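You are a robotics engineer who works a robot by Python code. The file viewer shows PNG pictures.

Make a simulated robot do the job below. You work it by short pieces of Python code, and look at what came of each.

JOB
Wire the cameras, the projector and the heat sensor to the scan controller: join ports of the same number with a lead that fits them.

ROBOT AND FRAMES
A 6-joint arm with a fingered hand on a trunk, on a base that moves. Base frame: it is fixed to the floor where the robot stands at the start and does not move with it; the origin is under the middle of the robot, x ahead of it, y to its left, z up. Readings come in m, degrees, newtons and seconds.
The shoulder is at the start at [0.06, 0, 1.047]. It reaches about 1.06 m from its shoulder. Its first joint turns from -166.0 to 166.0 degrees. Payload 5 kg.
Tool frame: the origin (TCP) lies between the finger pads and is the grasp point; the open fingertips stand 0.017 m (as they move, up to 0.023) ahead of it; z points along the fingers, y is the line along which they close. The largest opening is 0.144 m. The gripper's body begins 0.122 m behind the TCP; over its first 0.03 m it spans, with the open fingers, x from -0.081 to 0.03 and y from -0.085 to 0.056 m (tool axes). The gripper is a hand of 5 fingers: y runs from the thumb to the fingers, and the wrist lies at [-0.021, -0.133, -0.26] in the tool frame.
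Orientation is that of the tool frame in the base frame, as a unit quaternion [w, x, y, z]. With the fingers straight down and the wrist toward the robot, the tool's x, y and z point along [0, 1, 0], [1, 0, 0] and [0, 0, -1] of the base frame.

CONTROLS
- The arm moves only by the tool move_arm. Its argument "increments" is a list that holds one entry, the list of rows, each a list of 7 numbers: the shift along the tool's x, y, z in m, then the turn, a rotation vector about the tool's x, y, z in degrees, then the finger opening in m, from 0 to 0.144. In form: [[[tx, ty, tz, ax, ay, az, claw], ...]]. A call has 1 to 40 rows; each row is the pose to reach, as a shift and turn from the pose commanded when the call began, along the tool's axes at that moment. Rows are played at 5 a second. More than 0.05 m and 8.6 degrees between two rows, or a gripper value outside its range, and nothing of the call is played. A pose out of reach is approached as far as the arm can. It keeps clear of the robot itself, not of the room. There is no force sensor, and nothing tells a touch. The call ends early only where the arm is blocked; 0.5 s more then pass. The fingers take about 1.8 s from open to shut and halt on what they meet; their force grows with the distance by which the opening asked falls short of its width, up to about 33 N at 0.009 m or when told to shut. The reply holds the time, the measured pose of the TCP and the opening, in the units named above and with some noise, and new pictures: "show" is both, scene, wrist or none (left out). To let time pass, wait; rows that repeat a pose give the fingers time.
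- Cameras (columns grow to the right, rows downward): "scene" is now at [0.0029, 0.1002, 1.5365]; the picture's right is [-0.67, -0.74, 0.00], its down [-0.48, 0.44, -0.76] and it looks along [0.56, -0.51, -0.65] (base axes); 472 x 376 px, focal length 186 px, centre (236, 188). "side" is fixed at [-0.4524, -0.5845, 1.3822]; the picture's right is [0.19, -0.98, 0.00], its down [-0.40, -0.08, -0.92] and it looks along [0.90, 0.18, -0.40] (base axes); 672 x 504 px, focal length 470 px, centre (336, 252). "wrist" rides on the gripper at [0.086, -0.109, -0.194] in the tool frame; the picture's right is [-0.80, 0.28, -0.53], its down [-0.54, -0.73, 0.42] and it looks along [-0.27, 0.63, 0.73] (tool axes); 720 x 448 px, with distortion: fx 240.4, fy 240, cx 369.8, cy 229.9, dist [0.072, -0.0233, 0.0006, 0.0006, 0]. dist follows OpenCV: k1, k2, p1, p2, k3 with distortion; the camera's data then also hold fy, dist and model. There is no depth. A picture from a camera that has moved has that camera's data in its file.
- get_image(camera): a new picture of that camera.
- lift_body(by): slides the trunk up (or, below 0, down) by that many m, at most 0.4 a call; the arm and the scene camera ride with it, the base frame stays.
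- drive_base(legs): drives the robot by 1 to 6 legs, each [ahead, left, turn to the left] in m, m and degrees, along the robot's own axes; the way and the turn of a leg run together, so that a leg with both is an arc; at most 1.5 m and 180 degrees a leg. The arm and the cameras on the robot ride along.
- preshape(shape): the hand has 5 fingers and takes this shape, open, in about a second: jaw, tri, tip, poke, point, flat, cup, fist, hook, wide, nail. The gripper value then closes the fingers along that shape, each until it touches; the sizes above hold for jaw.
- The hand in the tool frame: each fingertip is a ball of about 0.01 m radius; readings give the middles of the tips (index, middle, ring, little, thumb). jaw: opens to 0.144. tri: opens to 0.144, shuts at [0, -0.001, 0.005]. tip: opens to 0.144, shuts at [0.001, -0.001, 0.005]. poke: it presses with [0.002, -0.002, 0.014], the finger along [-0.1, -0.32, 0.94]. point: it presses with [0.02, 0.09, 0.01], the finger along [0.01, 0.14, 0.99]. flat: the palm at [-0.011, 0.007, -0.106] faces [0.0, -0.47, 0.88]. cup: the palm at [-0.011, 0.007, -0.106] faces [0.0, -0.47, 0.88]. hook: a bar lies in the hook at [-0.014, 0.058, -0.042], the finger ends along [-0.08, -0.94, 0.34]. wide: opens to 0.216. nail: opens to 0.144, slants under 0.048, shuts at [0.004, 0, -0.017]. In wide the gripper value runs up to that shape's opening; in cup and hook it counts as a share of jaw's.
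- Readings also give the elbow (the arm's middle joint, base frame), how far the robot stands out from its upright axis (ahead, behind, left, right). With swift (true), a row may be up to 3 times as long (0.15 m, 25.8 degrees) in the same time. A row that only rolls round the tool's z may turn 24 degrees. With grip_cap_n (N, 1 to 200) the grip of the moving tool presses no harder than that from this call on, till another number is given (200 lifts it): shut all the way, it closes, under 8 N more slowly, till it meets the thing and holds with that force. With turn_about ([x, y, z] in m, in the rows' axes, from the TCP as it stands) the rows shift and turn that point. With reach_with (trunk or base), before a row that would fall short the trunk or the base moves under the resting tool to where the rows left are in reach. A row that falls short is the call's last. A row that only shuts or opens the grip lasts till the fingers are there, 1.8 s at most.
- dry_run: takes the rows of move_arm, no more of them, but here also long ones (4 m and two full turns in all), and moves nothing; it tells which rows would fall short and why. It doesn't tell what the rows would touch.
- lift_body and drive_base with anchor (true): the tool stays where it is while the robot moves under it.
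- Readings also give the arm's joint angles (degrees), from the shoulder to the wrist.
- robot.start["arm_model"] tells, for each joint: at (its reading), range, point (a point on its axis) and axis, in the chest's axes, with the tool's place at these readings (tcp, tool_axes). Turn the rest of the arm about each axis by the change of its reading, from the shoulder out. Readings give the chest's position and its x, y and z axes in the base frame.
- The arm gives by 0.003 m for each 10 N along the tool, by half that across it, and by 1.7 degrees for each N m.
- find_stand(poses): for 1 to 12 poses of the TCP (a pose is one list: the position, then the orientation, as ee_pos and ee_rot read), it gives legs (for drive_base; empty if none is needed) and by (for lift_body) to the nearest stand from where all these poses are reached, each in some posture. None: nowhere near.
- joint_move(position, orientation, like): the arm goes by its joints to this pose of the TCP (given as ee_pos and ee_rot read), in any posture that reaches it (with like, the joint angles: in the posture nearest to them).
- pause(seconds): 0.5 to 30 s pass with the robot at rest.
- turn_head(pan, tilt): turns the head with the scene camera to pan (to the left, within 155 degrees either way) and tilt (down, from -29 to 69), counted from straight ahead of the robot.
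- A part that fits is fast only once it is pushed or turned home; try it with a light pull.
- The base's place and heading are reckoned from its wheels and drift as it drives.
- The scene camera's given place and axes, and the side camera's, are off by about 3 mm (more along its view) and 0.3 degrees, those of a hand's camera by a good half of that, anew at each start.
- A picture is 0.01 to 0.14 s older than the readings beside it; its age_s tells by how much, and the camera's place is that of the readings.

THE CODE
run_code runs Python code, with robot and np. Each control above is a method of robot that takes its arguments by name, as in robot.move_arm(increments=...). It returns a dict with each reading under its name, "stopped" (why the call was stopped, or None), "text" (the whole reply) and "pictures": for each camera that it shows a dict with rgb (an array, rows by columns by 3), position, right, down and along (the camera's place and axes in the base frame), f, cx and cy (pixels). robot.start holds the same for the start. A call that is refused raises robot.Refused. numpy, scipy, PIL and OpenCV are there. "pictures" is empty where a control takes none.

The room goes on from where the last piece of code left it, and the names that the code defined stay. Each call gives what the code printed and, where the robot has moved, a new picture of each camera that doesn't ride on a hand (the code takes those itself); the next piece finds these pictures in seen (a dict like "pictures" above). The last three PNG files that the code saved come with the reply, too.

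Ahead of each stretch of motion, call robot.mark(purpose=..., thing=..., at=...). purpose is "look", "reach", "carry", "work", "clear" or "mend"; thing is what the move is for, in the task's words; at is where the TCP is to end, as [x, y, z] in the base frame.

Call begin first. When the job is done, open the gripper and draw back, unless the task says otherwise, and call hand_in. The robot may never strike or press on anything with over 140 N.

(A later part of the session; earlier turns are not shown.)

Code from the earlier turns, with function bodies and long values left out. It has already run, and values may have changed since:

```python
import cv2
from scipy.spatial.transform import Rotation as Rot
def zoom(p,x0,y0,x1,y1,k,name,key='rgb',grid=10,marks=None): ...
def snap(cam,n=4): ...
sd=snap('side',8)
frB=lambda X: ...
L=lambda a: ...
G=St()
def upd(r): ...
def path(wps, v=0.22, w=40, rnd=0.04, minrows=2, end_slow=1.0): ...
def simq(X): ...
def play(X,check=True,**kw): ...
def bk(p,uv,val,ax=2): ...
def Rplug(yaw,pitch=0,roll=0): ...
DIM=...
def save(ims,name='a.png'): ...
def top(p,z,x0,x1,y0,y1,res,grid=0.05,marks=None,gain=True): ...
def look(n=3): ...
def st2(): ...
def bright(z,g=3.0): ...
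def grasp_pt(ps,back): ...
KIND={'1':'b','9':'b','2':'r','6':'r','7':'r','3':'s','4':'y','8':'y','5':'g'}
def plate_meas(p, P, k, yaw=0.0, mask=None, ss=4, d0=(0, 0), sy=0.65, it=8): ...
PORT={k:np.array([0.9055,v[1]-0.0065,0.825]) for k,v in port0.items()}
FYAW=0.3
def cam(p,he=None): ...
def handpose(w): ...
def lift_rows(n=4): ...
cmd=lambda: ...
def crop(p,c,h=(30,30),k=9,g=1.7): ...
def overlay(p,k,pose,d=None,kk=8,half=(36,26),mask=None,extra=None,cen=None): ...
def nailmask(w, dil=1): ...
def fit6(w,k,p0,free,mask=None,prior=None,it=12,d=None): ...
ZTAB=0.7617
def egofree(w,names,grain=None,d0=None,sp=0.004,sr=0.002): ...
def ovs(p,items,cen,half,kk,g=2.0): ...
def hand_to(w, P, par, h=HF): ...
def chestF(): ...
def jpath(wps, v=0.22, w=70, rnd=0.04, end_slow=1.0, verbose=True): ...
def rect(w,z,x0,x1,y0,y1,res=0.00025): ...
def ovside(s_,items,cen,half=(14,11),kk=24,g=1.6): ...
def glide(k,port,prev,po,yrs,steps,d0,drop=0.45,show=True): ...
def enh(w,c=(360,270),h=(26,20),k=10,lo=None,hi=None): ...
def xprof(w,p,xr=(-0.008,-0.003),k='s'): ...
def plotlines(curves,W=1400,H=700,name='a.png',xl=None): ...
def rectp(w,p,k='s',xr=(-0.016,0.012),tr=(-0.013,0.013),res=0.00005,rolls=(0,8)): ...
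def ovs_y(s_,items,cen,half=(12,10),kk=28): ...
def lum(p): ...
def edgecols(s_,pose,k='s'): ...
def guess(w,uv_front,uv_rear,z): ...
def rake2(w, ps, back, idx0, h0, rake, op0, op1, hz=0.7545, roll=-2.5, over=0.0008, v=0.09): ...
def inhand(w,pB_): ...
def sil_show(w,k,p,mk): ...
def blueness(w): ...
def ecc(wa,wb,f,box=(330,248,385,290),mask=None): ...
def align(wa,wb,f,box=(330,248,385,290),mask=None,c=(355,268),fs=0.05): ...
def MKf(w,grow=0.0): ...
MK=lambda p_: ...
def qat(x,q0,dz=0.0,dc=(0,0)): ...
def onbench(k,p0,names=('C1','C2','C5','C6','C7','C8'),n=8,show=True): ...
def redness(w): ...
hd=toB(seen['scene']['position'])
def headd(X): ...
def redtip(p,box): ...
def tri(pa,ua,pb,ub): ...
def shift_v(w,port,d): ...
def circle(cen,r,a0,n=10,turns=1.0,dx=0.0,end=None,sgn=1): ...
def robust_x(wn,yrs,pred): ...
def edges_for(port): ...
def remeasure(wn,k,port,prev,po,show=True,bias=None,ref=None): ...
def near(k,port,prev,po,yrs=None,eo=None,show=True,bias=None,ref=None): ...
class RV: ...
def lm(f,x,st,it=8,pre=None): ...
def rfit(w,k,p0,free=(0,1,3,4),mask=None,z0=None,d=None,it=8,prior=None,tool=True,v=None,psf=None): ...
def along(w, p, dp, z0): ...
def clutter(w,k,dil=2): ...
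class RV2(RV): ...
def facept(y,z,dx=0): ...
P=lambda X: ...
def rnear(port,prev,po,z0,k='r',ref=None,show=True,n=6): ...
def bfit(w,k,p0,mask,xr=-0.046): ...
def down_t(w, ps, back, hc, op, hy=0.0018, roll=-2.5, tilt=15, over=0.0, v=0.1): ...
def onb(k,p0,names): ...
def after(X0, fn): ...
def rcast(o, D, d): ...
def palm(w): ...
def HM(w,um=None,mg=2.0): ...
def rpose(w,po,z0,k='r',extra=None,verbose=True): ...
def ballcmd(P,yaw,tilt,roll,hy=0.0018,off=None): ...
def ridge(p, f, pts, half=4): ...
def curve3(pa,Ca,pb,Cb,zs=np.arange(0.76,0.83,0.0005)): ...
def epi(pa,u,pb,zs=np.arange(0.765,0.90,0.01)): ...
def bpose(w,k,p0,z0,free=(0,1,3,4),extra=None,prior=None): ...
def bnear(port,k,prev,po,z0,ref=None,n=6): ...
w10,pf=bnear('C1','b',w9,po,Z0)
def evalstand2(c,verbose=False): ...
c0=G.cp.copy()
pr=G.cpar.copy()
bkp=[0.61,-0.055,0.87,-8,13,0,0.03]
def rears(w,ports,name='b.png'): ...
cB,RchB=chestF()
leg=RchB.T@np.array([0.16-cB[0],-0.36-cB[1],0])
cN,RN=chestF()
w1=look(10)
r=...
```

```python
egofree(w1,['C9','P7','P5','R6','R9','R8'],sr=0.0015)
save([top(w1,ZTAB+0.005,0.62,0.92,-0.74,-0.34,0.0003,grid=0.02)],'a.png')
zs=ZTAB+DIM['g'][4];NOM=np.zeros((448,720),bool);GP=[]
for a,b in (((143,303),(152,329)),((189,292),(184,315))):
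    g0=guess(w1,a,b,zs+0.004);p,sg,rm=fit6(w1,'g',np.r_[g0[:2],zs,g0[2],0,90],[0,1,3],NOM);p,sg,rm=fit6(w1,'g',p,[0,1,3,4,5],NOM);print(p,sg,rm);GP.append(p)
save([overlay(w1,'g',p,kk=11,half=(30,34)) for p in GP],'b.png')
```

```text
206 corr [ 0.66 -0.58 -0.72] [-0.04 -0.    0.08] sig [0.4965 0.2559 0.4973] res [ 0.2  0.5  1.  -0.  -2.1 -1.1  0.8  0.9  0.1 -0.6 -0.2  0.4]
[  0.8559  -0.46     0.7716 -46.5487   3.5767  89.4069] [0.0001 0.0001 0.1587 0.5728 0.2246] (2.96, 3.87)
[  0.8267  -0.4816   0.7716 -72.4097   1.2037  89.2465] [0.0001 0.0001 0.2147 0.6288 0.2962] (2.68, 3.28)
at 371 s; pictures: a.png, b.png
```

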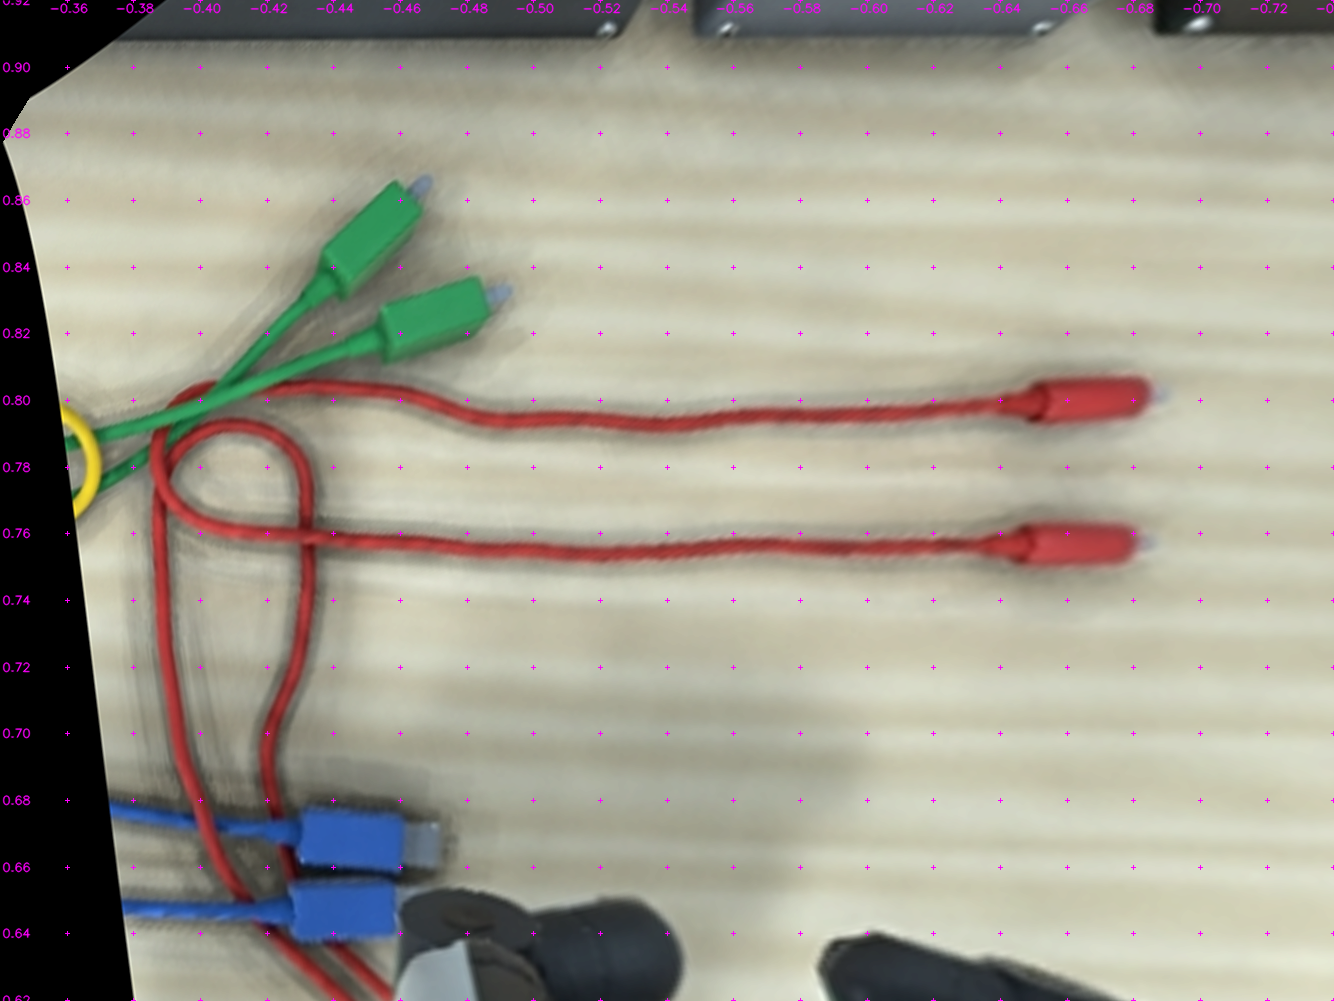

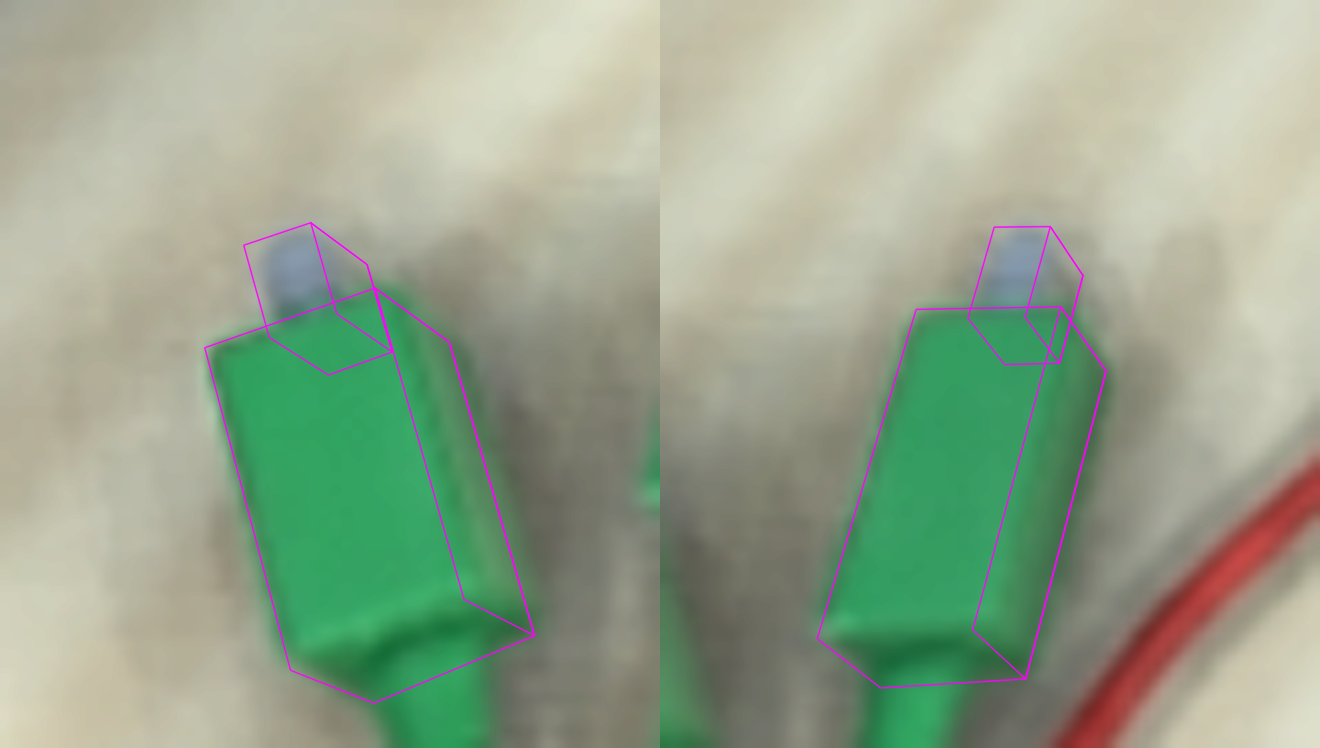

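```python
_snap0=snap
c_,Rch_=chestF();hd=hd+(c_-np.array([0.1101,0.0848,0.9461]))
OFF=np.array([0.002,-0.001,-0.0005])
Pg=grasp_pt(GP[1],0.011);Pg[2]=ZTAB+0.0195;tg=ballcmd(Pg,-85,10,12);hv=tg.copy();hv[2]+=0.024;print(tg)
X=jpath([[hv[0]-0.03,hv[1]-0.005,hv[2]+0.03,-72,11,10,0.02],[*hv,0.018]],v=0.18,w=45,rnd=0.02);print(headd(X))
robot.mark(purpose='mend',thing='green lead plug that stands on edge',at=L(frB(tg[:3])))
play(X);w2=look(6);st2();w2['corr']=np.zeros(6)
o,R=handpose(w2);print('tips',[((o+R@(t*[1,-1,-1])-Pg)*1000).round(1) for t in G.tips])
save(ovs(w2,[('g',GP[0]),('g',GP[1])],(360,295),(55,55),6,1.3))
```

```text
[  0.8232  -0.4688   0.764  -85.      10.      12.    ]
rows 14 max turn 7.4 tilt 10.0 13.0 roll 0.0 12.0 {'err': np.float64(0.0), 'smin': np.float64(0.073), 'dq': array([1., 5., 0., 6., 2., 4., 3.]), 'q': array([  3.,  45.,   0.,  66., -49., 115., 140.]), 'lo': array([ -2.,  -5.,   0.,  66., -65.,  71., 106.]), 'hi': array([  3.,  45.,   0., 126., -49., 115., 140.])}
(np.float64(0.183), array([  3.,  45.,   0.,  66., -49., 115., 140.]), array([ 0.5 , -0.38,  1.17]))
t 373.8 tcp [ 0.826  -0.4703  0.7881] [-84.72   9.83  11.89] dev mm [ 2.8 -1.5  0. ] [ 0.28 -0.17 -0.11] open 0.0187 tips [  3.8  20.3 -16.2   3.  -19.5 -18.2]
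tips [array([-21.3,  -3. ,  18.1]), array([17. ,  1.6, 28. ])]
at 374 s; pictures: scene, side, a.png
```

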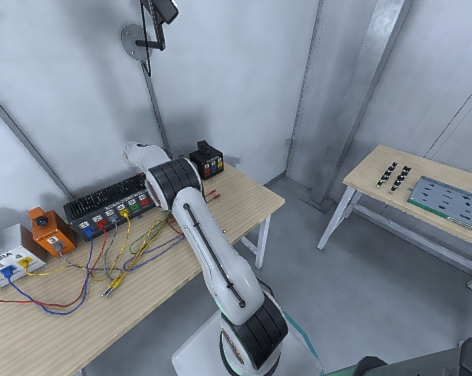

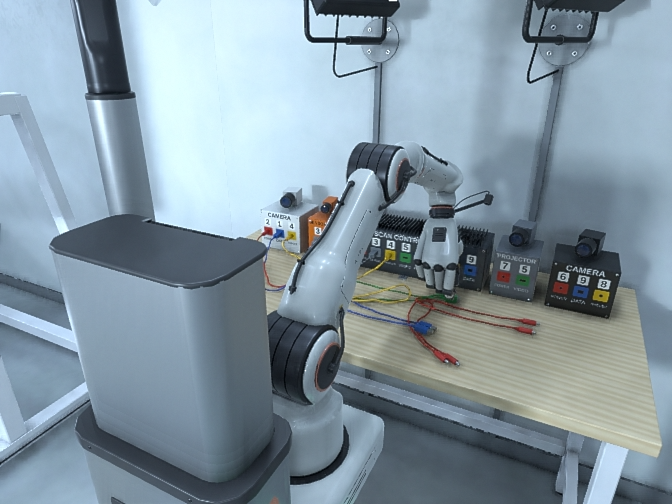

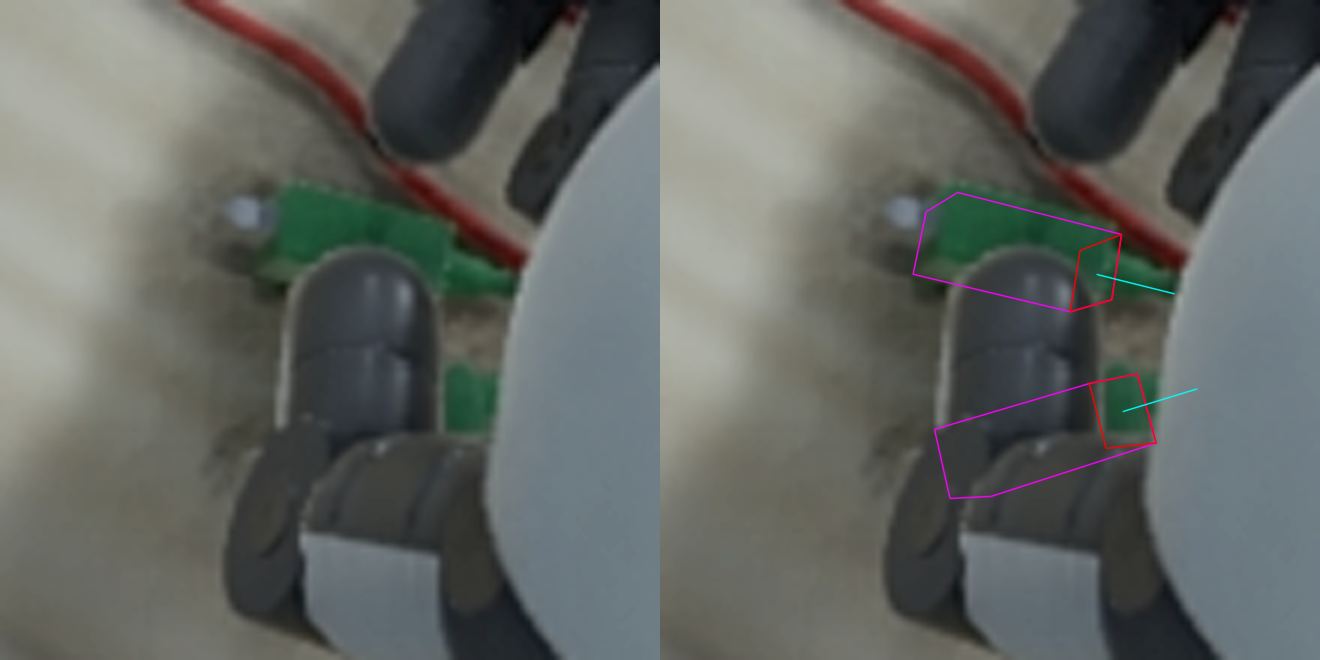

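```python
play(path([[*(G.cp+[0.0005,0,-0.0232]),*G.cpar,0.018]],v=0.05));play([np.r_[G.cp,G.cpar,0.0]],grip_cap_n=8)
w3=look(4);st2();w3['corr']=np.zeros(6);save(ovs(w3,[('g',GP[0]),('g',GP[1])],(360,285),(55,55),6,1.3))
```

```text
t 376.4 tcp [ 0.826  -0.4704  0.7665] [-84.5    9.91  11.97] dev mm [ 2.3 -1.6  1.7] [ 0.5  -0.09 -0.03] open 0.0082 tips [  4.4  14.2 -14.6   4.6 -15.6 -17.7]
at 376 s; pictures: scene, side, a.png
```

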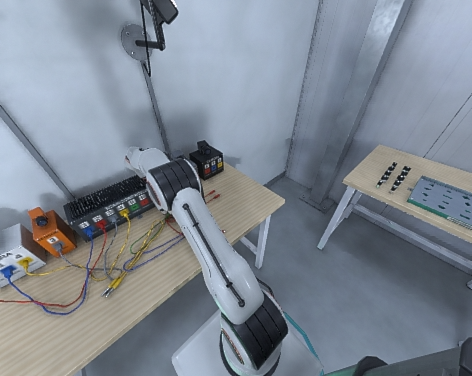

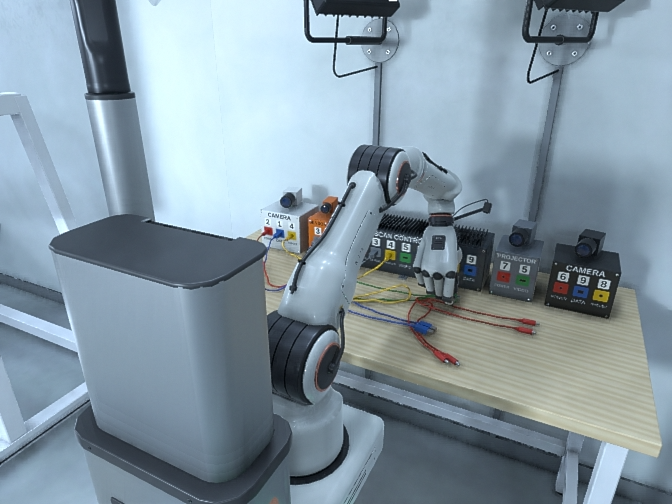

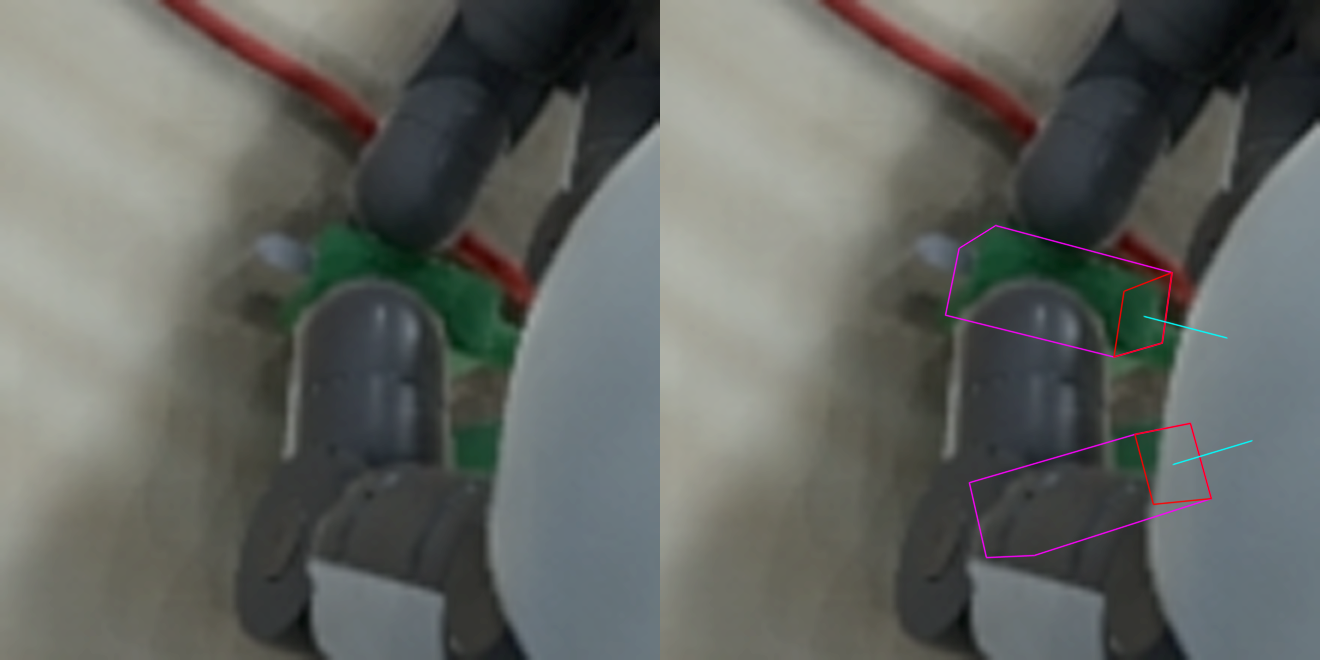

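```python
Pd=np.array([0.703,-0.525,ZTAB+0.0225]);td=ballcmd(Pd,-85,12,-12);c0=cmd()
robot.mark(purpose='mend',thing='green lead plug, laid flat on a clear patch',at=L(frB(td[:3])))
X=after(np.array(lift_rows(2)),lambda:path([[*(c0[:3]+[-0.02,-0.01,0.04]),-85,10,8,0],[*(td[:3]+[0.005,0.003,0.025]),*td[3:],0],[*td,0]],v=0.13,w=35,rnd=0.02));print(simq(X))
play(X,grip_cap_n=10);w4=look(3);st2();save([crop(w4,(360,280),(55,55),6,1.3)],'a.png')
```

```text
{'err': np.float64(0.0001), 'smin': np.float64(0.065), 'dq': array([1., 1., 0., 2., 4., 5., 4.]), 'q': array([  6.,  46.,   0.,  75., -68., 134., 125.]), 'lo': array([  3.,  44.,   0.,  66., -70., 111., 122.]), 'hi': array([  6.,  46.,   0.,  75., -48., 138., 142.])}
t 379.1 tcp [ 0.6986 -0.5243  0.7698] [-84.92  12.03 -12.12] dev mm [ 3.  -0.4  2. ] [ 0.08  0.03 -0.12] open 0.0068 tips [  4.9  10.5 -17.6   2.7 -14.8 -18.3]
at 379 s; pictures: scene, side, a.png
```

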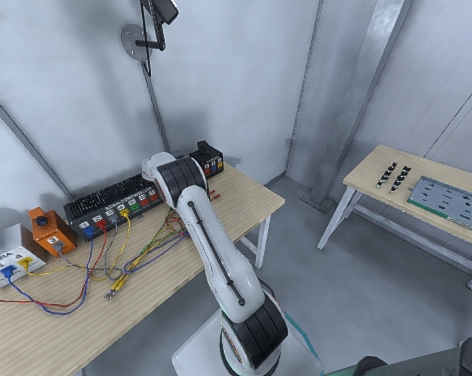

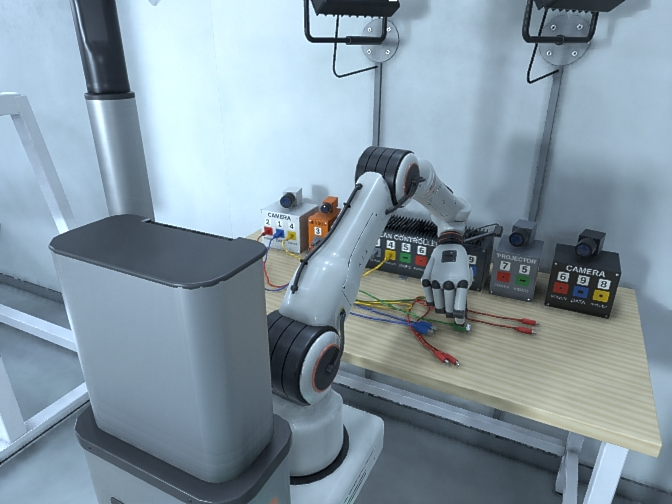

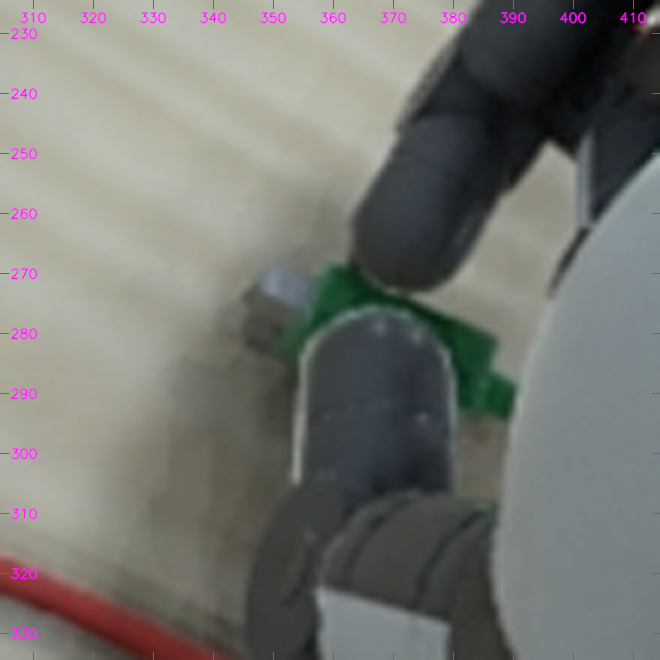

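```python
lf=Rplug(-85)[:,1];rows=[]
for a in (0.25,0.5,0.75,1.0): rows.append(np.r_[ballcmd(Pd+lf*0.026*a+[0,0,-0.004*a],-85,12,-12+9*a),0.008+0.032*a])
play(np.array(rows),grip_cap_n=5);w4=look(6);st2();w4['corr']=np.zeros(6);save([crop(w4,(360,275),(55,55),8,1.3)],'a.png')
```

```text
t 380.4 tcp [ 0.7277 -0.522   0.7643] [-84.84  12.17  -3.38] dev mm [ 3.6 -0.6  1.2] [ 0.16  0.17 -0.38] open 0.0403 tips [  2.2  36.  -16.4   3.1 -32.6 -17. ]
at 380 s; pictures: scene, side, a.png
```

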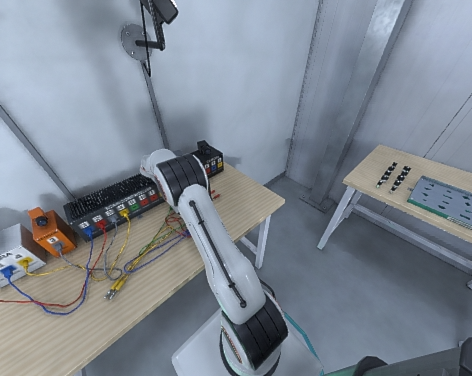

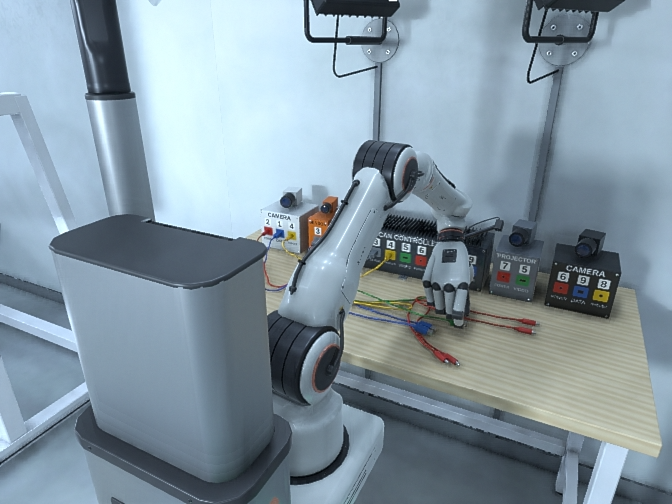

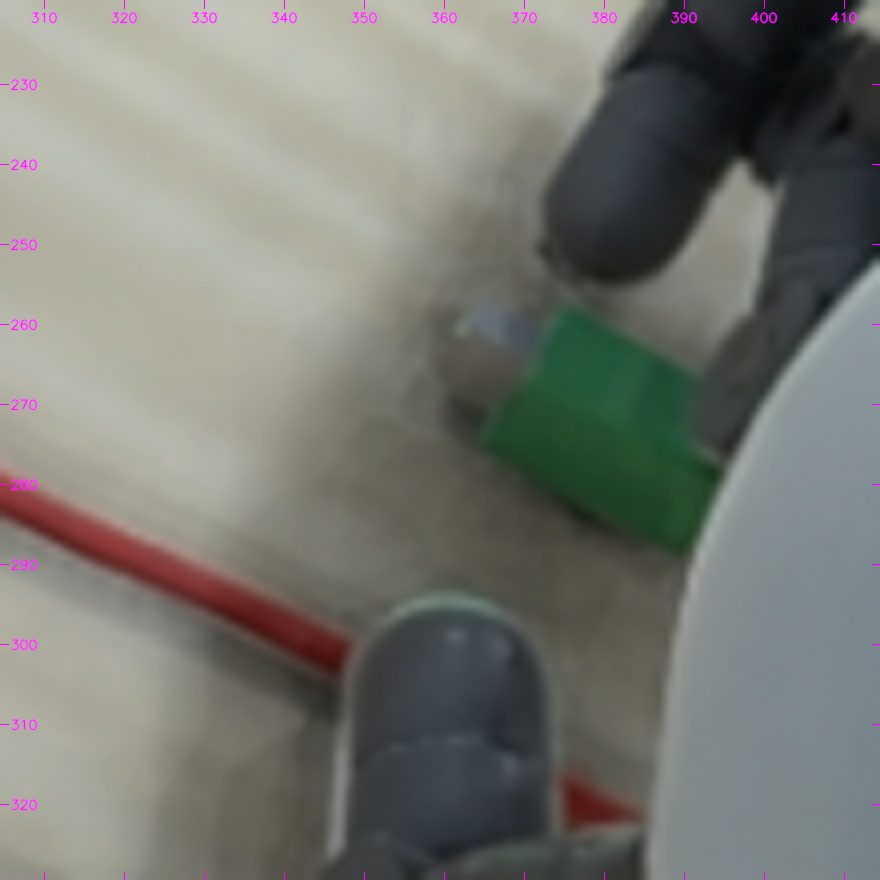

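```python
def midmask(w):
    m=np.zeros((448,720),np.uint8);cv2.fillPoly(m,[np.array([[389,277],[389,266],[397,250],[410,230],[430,240],[400,285]])],1);return m>0
mk=nailmask(w4,1)|palm(w4)|midmask(w4);g0=guess(w4,(371,266),(392,277),zs)
p,sg,rm=fit6(w4,'g',np.r_[g0[:2],zs,g0[2],0,90],[0,1,3],mk);p,sg,rm=fit6(w4,'g',p,[0,1,3,5],mk);print(p,sg,rm)
o,R=handpose(w4);print('tips',[(o+R@(t*[1,-1,-1])-[0,0,ZTAB]).round(4) for t in G.tips],inhand(w4,p))
save([overlay(w4,'g',p,kk=10,half=(40,34))]);pG=p
```

```text
[  0.7152  -0.5247   0.7716 -89.3805   0.      91.2999] [0.0001 0.0001 0.6457 0.8056] (4.23, 5.02)
tips [array([ 0.6918, -0.5246,  0.0206]), array([ 0.7601, -0.5192,  0.0173])] [  0.0023  -0.0122   0.0068  -4.632  -12.4627  93.7117]
at 380 s; pictures: a.png
```

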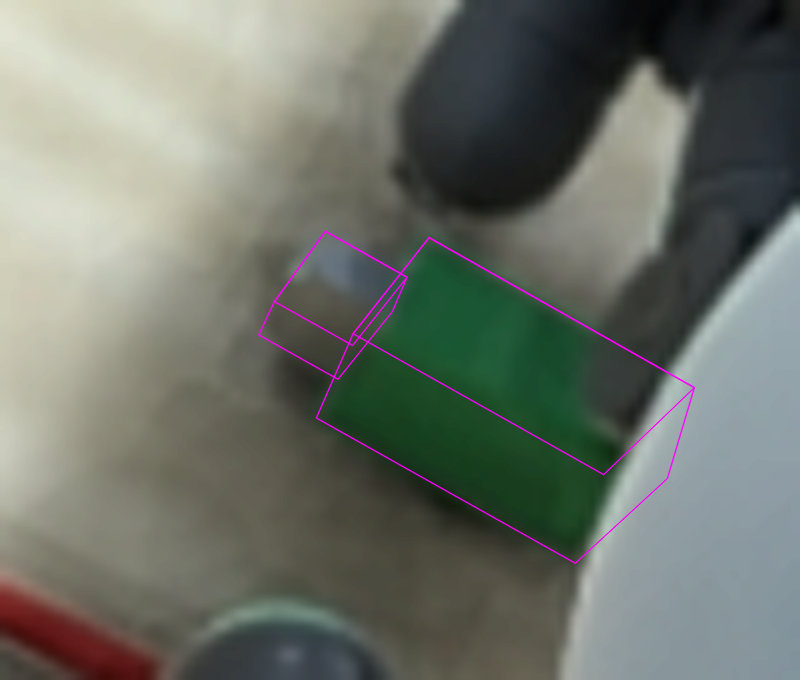

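```python
print([bk(w4,np.array(u,float),ZTAB+0.002).round(4) for u in ((310,282),(345,301),(380,321))])
c0=G.cp.copy();pr=G.cpar.copy();pr[0]=-88
play(np.array([np.r_[c0+d_,pr,0.04] for d_ in ([0.001,0.008,0.003],[0.004,0.014,0.004],[0.010,0.015,0.004],[0.015,0.015,0.004],[0.020,0.015,0.004])]))
w4=look(6);st2();w4['corr']=np.zeros(6);save([crop(w4,(360,275),(55,55),8,1.3)],'a.png')
```

```text
[array([ 0.7554, -0.566 ,  0.7637]), array([ 0.7549, -0.5309,  0.7637]), array([ 0.755 , -0.4949,  0.7637])]
t 381.9 tcp [ 0.7463 -0.5075  0.7674] [-87.6   11.83  -3.16] dev mm [ 2.2 -1.1  0.3] [ 0.4  -0.17 -0.16] open 0.041 tips [  1.9  31.  -16.1   2.5 -31.6 -17.9]
at 382 s; pictures: scene, side, a.png
```

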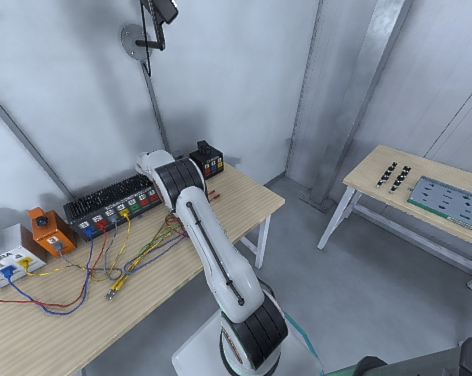

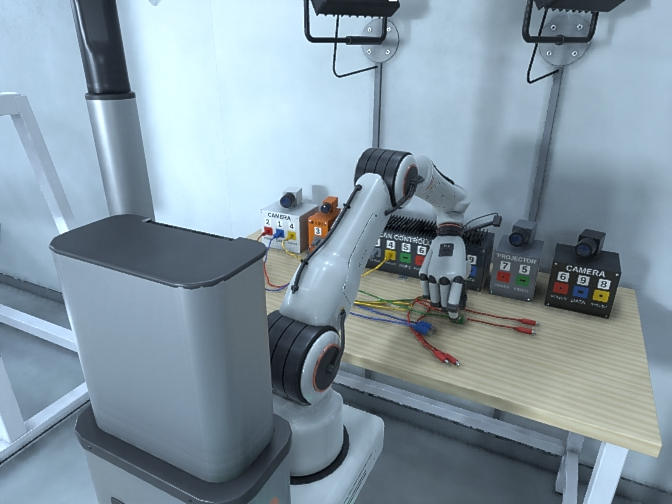

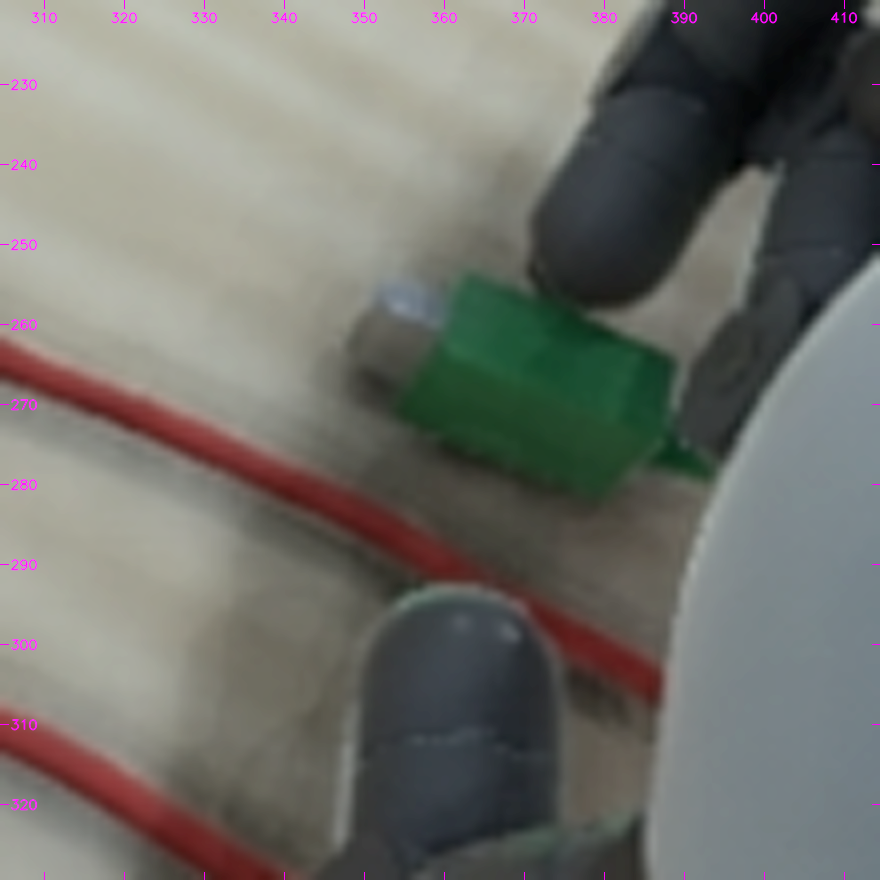

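```python
mk=nailmask(w4,1)|palm(w4)|midmask(w4);g0=guess(w4,(360,262),(385,272),zs)
p,sg,rm=fit6(w4,'g',np.r_[g0[:2],zs,g0[2],0,90],[0,1,3],mk);p,sg,rm=fit6(w4,'g',p,[0,1,3,5],mk);print(p,sg,rm);pG=p
o,R=handpose(w4);print('tips',[(o+R@(t*[1,-1,-1])-[0,0,ZTAB]).round(4) for t in G.tips],inhand(w4,p))
s1=snap('side',8);save([crop(s1,(420,310),(90,55),8,1.3)],'a.png')
s2=snap('scene',8);save([crop(s2,(150,245),(75,60),8,1.2)],'b.png')
save([bright(zoom(w4,300,180,720,448,3,None,grid=20),1.2)],'c.png')
```

```text
[  0.7336  -0.521    0.7716 -83.652    0.      88.5557] [0.0001 0.0001 0.4238 0.7067] (5.5, 7.37)
tips [array([ 0.7152, -0.508 ,  0.023 ]), array([ 0.7778, -0.5056,  0.0214])] [  0.0129  -0.0125   0.0014   4.0438 -11.6483  92.5681]
at 382 s; pictures: a.png, b.png, c.png
```

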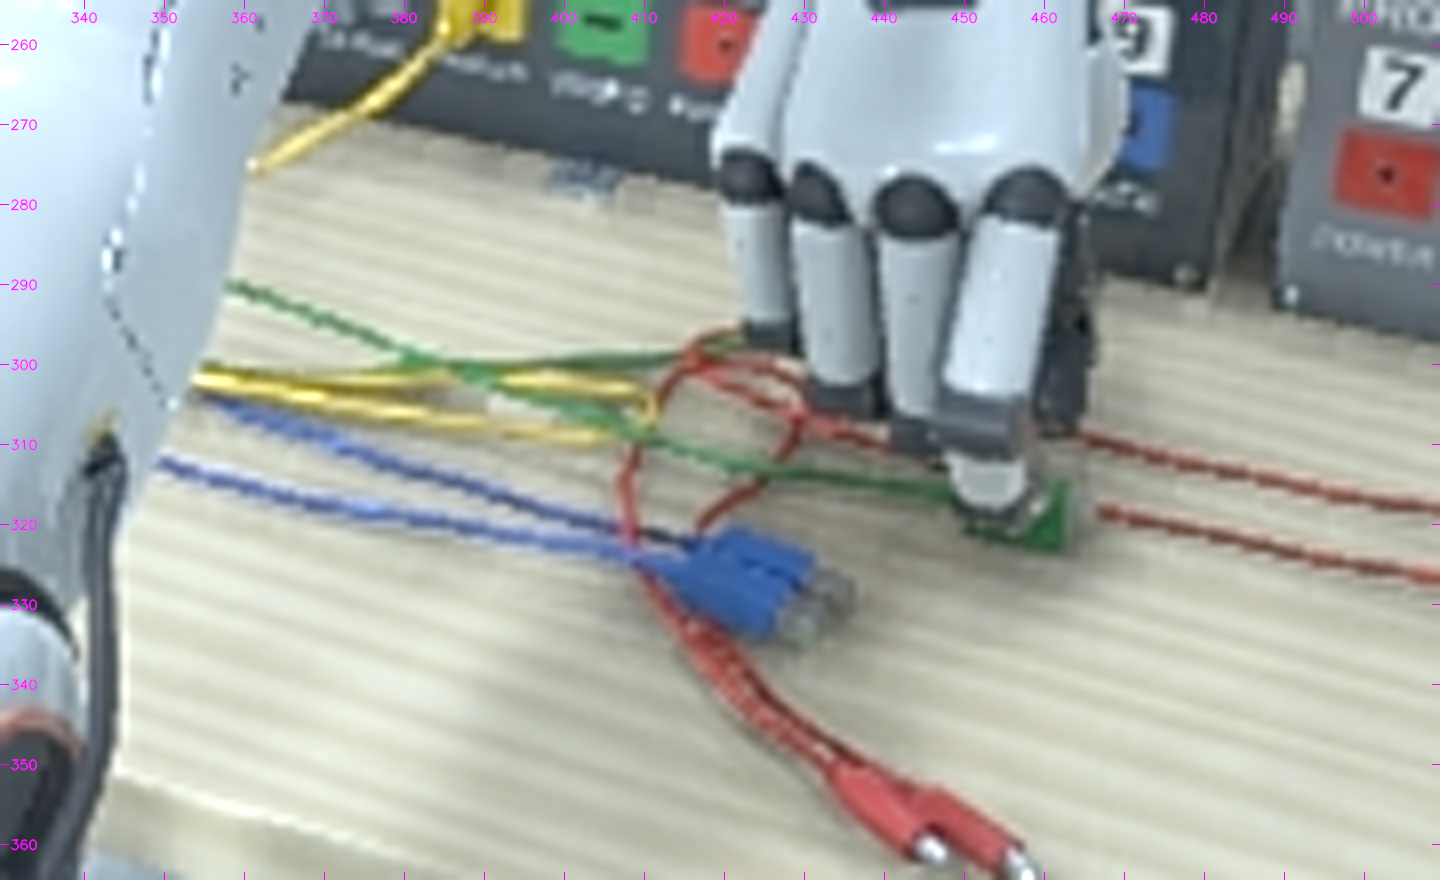

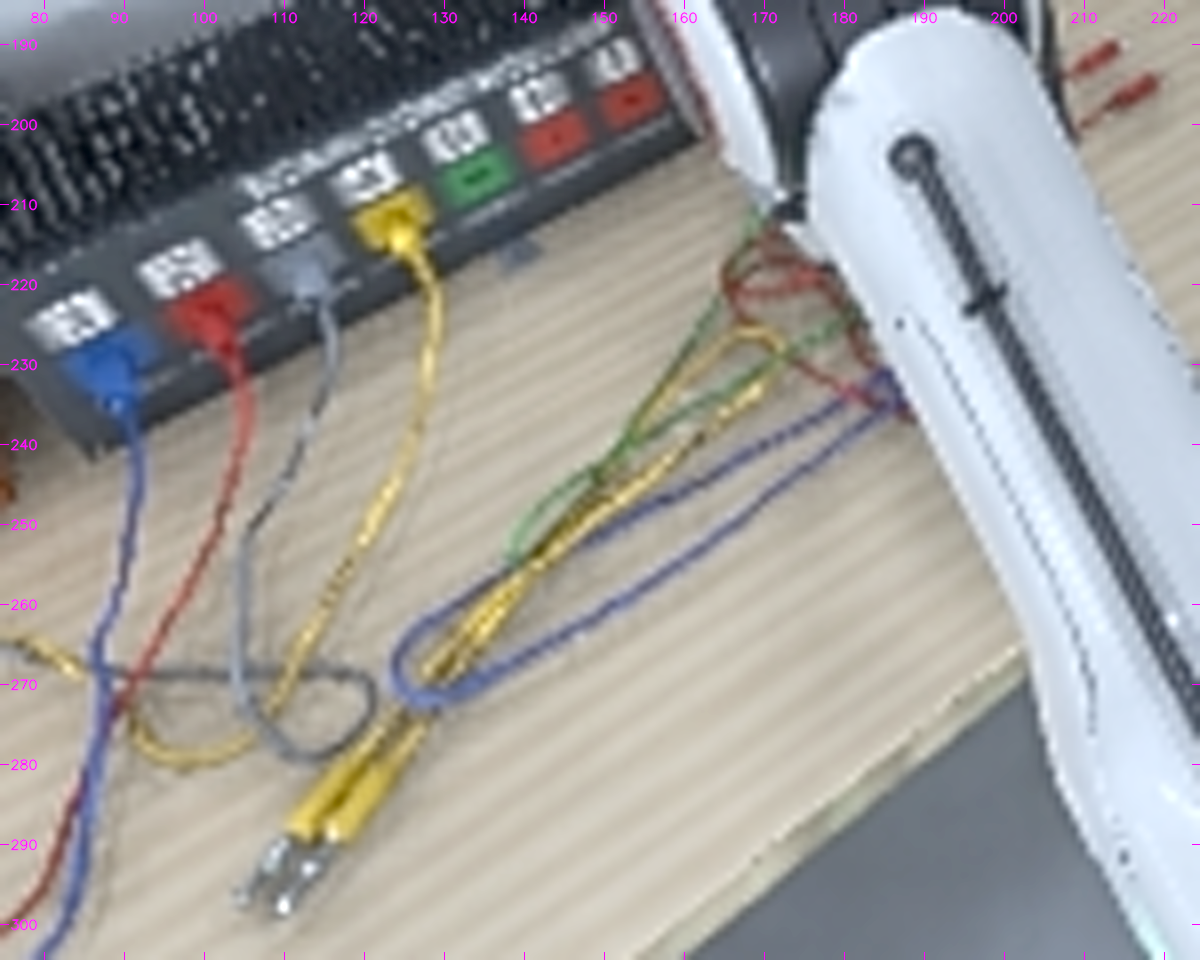

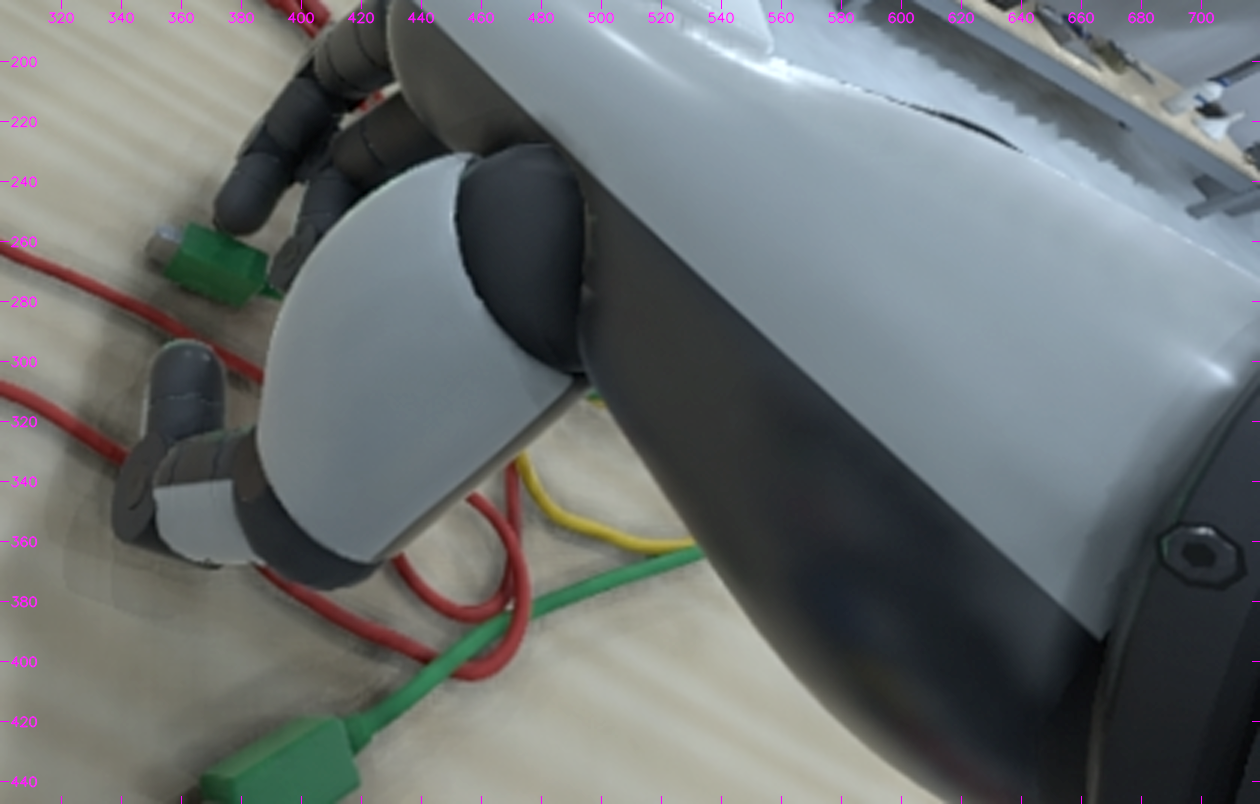

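```python
def tip_to(w,P,yaw,tilt,roll,h):
    R=Rot.from_euler('ZXY',[yaw,roll,-tilt],degrees=True).as_matrix();a=Rot.from_matrix(R).as_euler('ZYX',degrees=True);return hand_to(w,np.array(P,float),[a[0],-a[1],a[2]],np.array(h))
hT=(0.003,0.0262,0.0179);lf=Rplug(pG[3])[:,1];g=grasp_pt(pG,0.014);g[2]=ZTAB
TP=lambda s,h:np.r_[tip_to(w4,g+lf*s/1000+[0,0,h/1000],pG[3],12,3,hT),0.03]
c0=cmd();X=path([[*(c0[:3]+[0,0,0.012]),*c0[3:],0.036],TP(-2.5,35),TP(-2.5,31)],v=0.07,w=25,rnd=0.006)
X=np.vstack([X,TP(-2.5,28.6),TP(-4.5,28.6),TP(-8,29),TP(-12,29),TP(-16,28.5),TP(-19,28),TP(-19,32)]);print(len(X))
play(X);w4=look(6);st2();w4['corr']=np.zeros(6);save([crop(w4,(360,285),(55,55),8,1.3)],'a.png')
```

```text
14
t 385.1 tcp [ 0.6893 -0.5113  0.7742] [-83.76  11.95   3.35] dev mm [ 2.3 -0.3 -0.3] [ 0.27 -0.12  0.16] open 0.0306 tips [  3.3  25.3 -14.9   2.9 -26.9 -18.1]
at 385 s; pictures: scene, side, a.png
```

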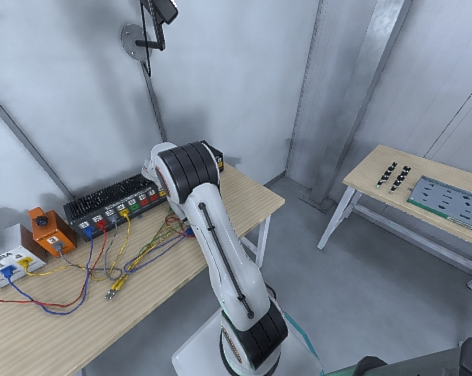

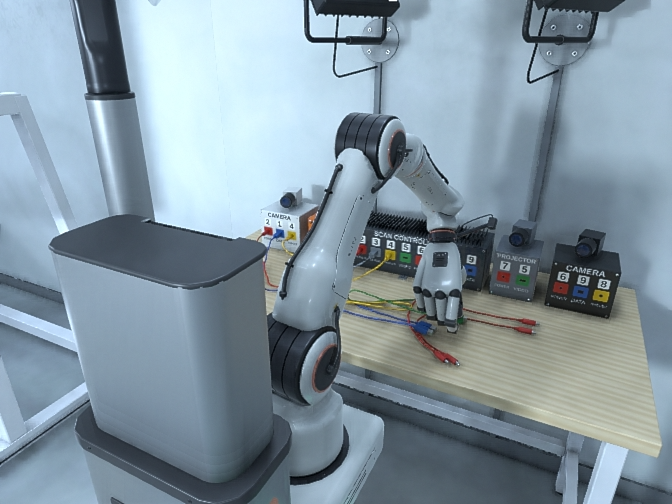

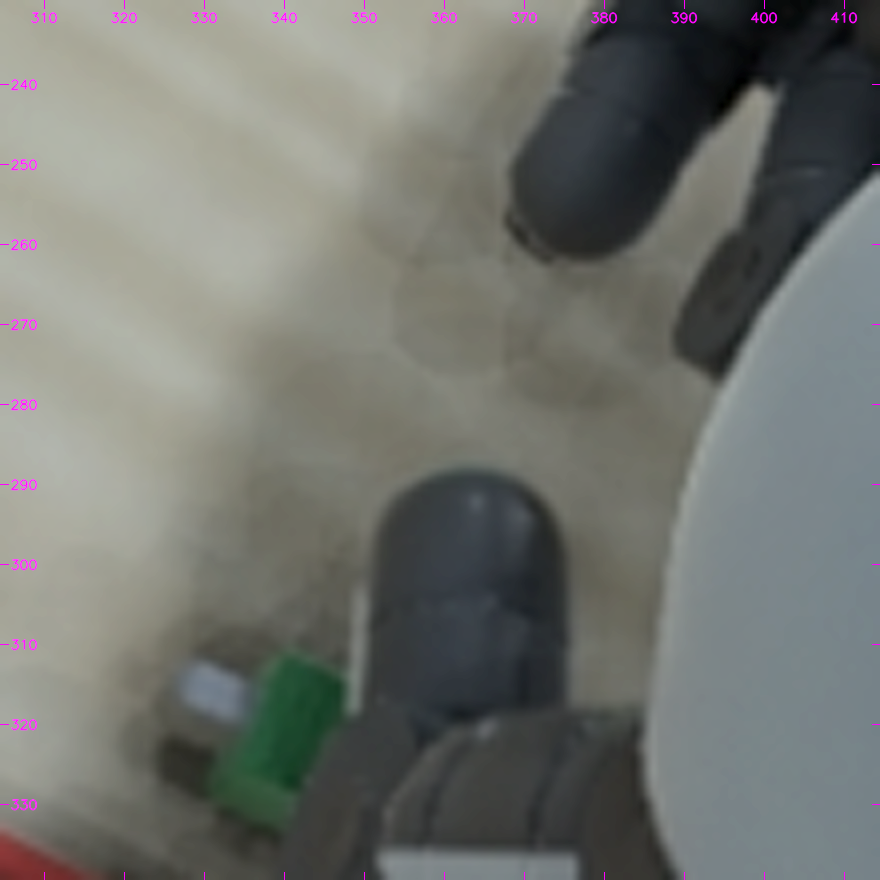

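```python
save(ovs(w4,[('g',pG)],(345,318),(30,26),11,1.4));o,R=handpose(w4);print('tips',[(o+R@(t*[1,-1,-1])-[0,0,ZTAB]).round(4) for t in G.tips])
s1=snap('side',8);save([crop(s1,(420,310),(90,55),8,1.3)],'b.png')
```

```text
tips [array([ 0.6625, -0.5151,  0.0255]), array([ 0.714 , -0.5084,  0.0316])]
at 385 s; pictures: a.png, b.png
```

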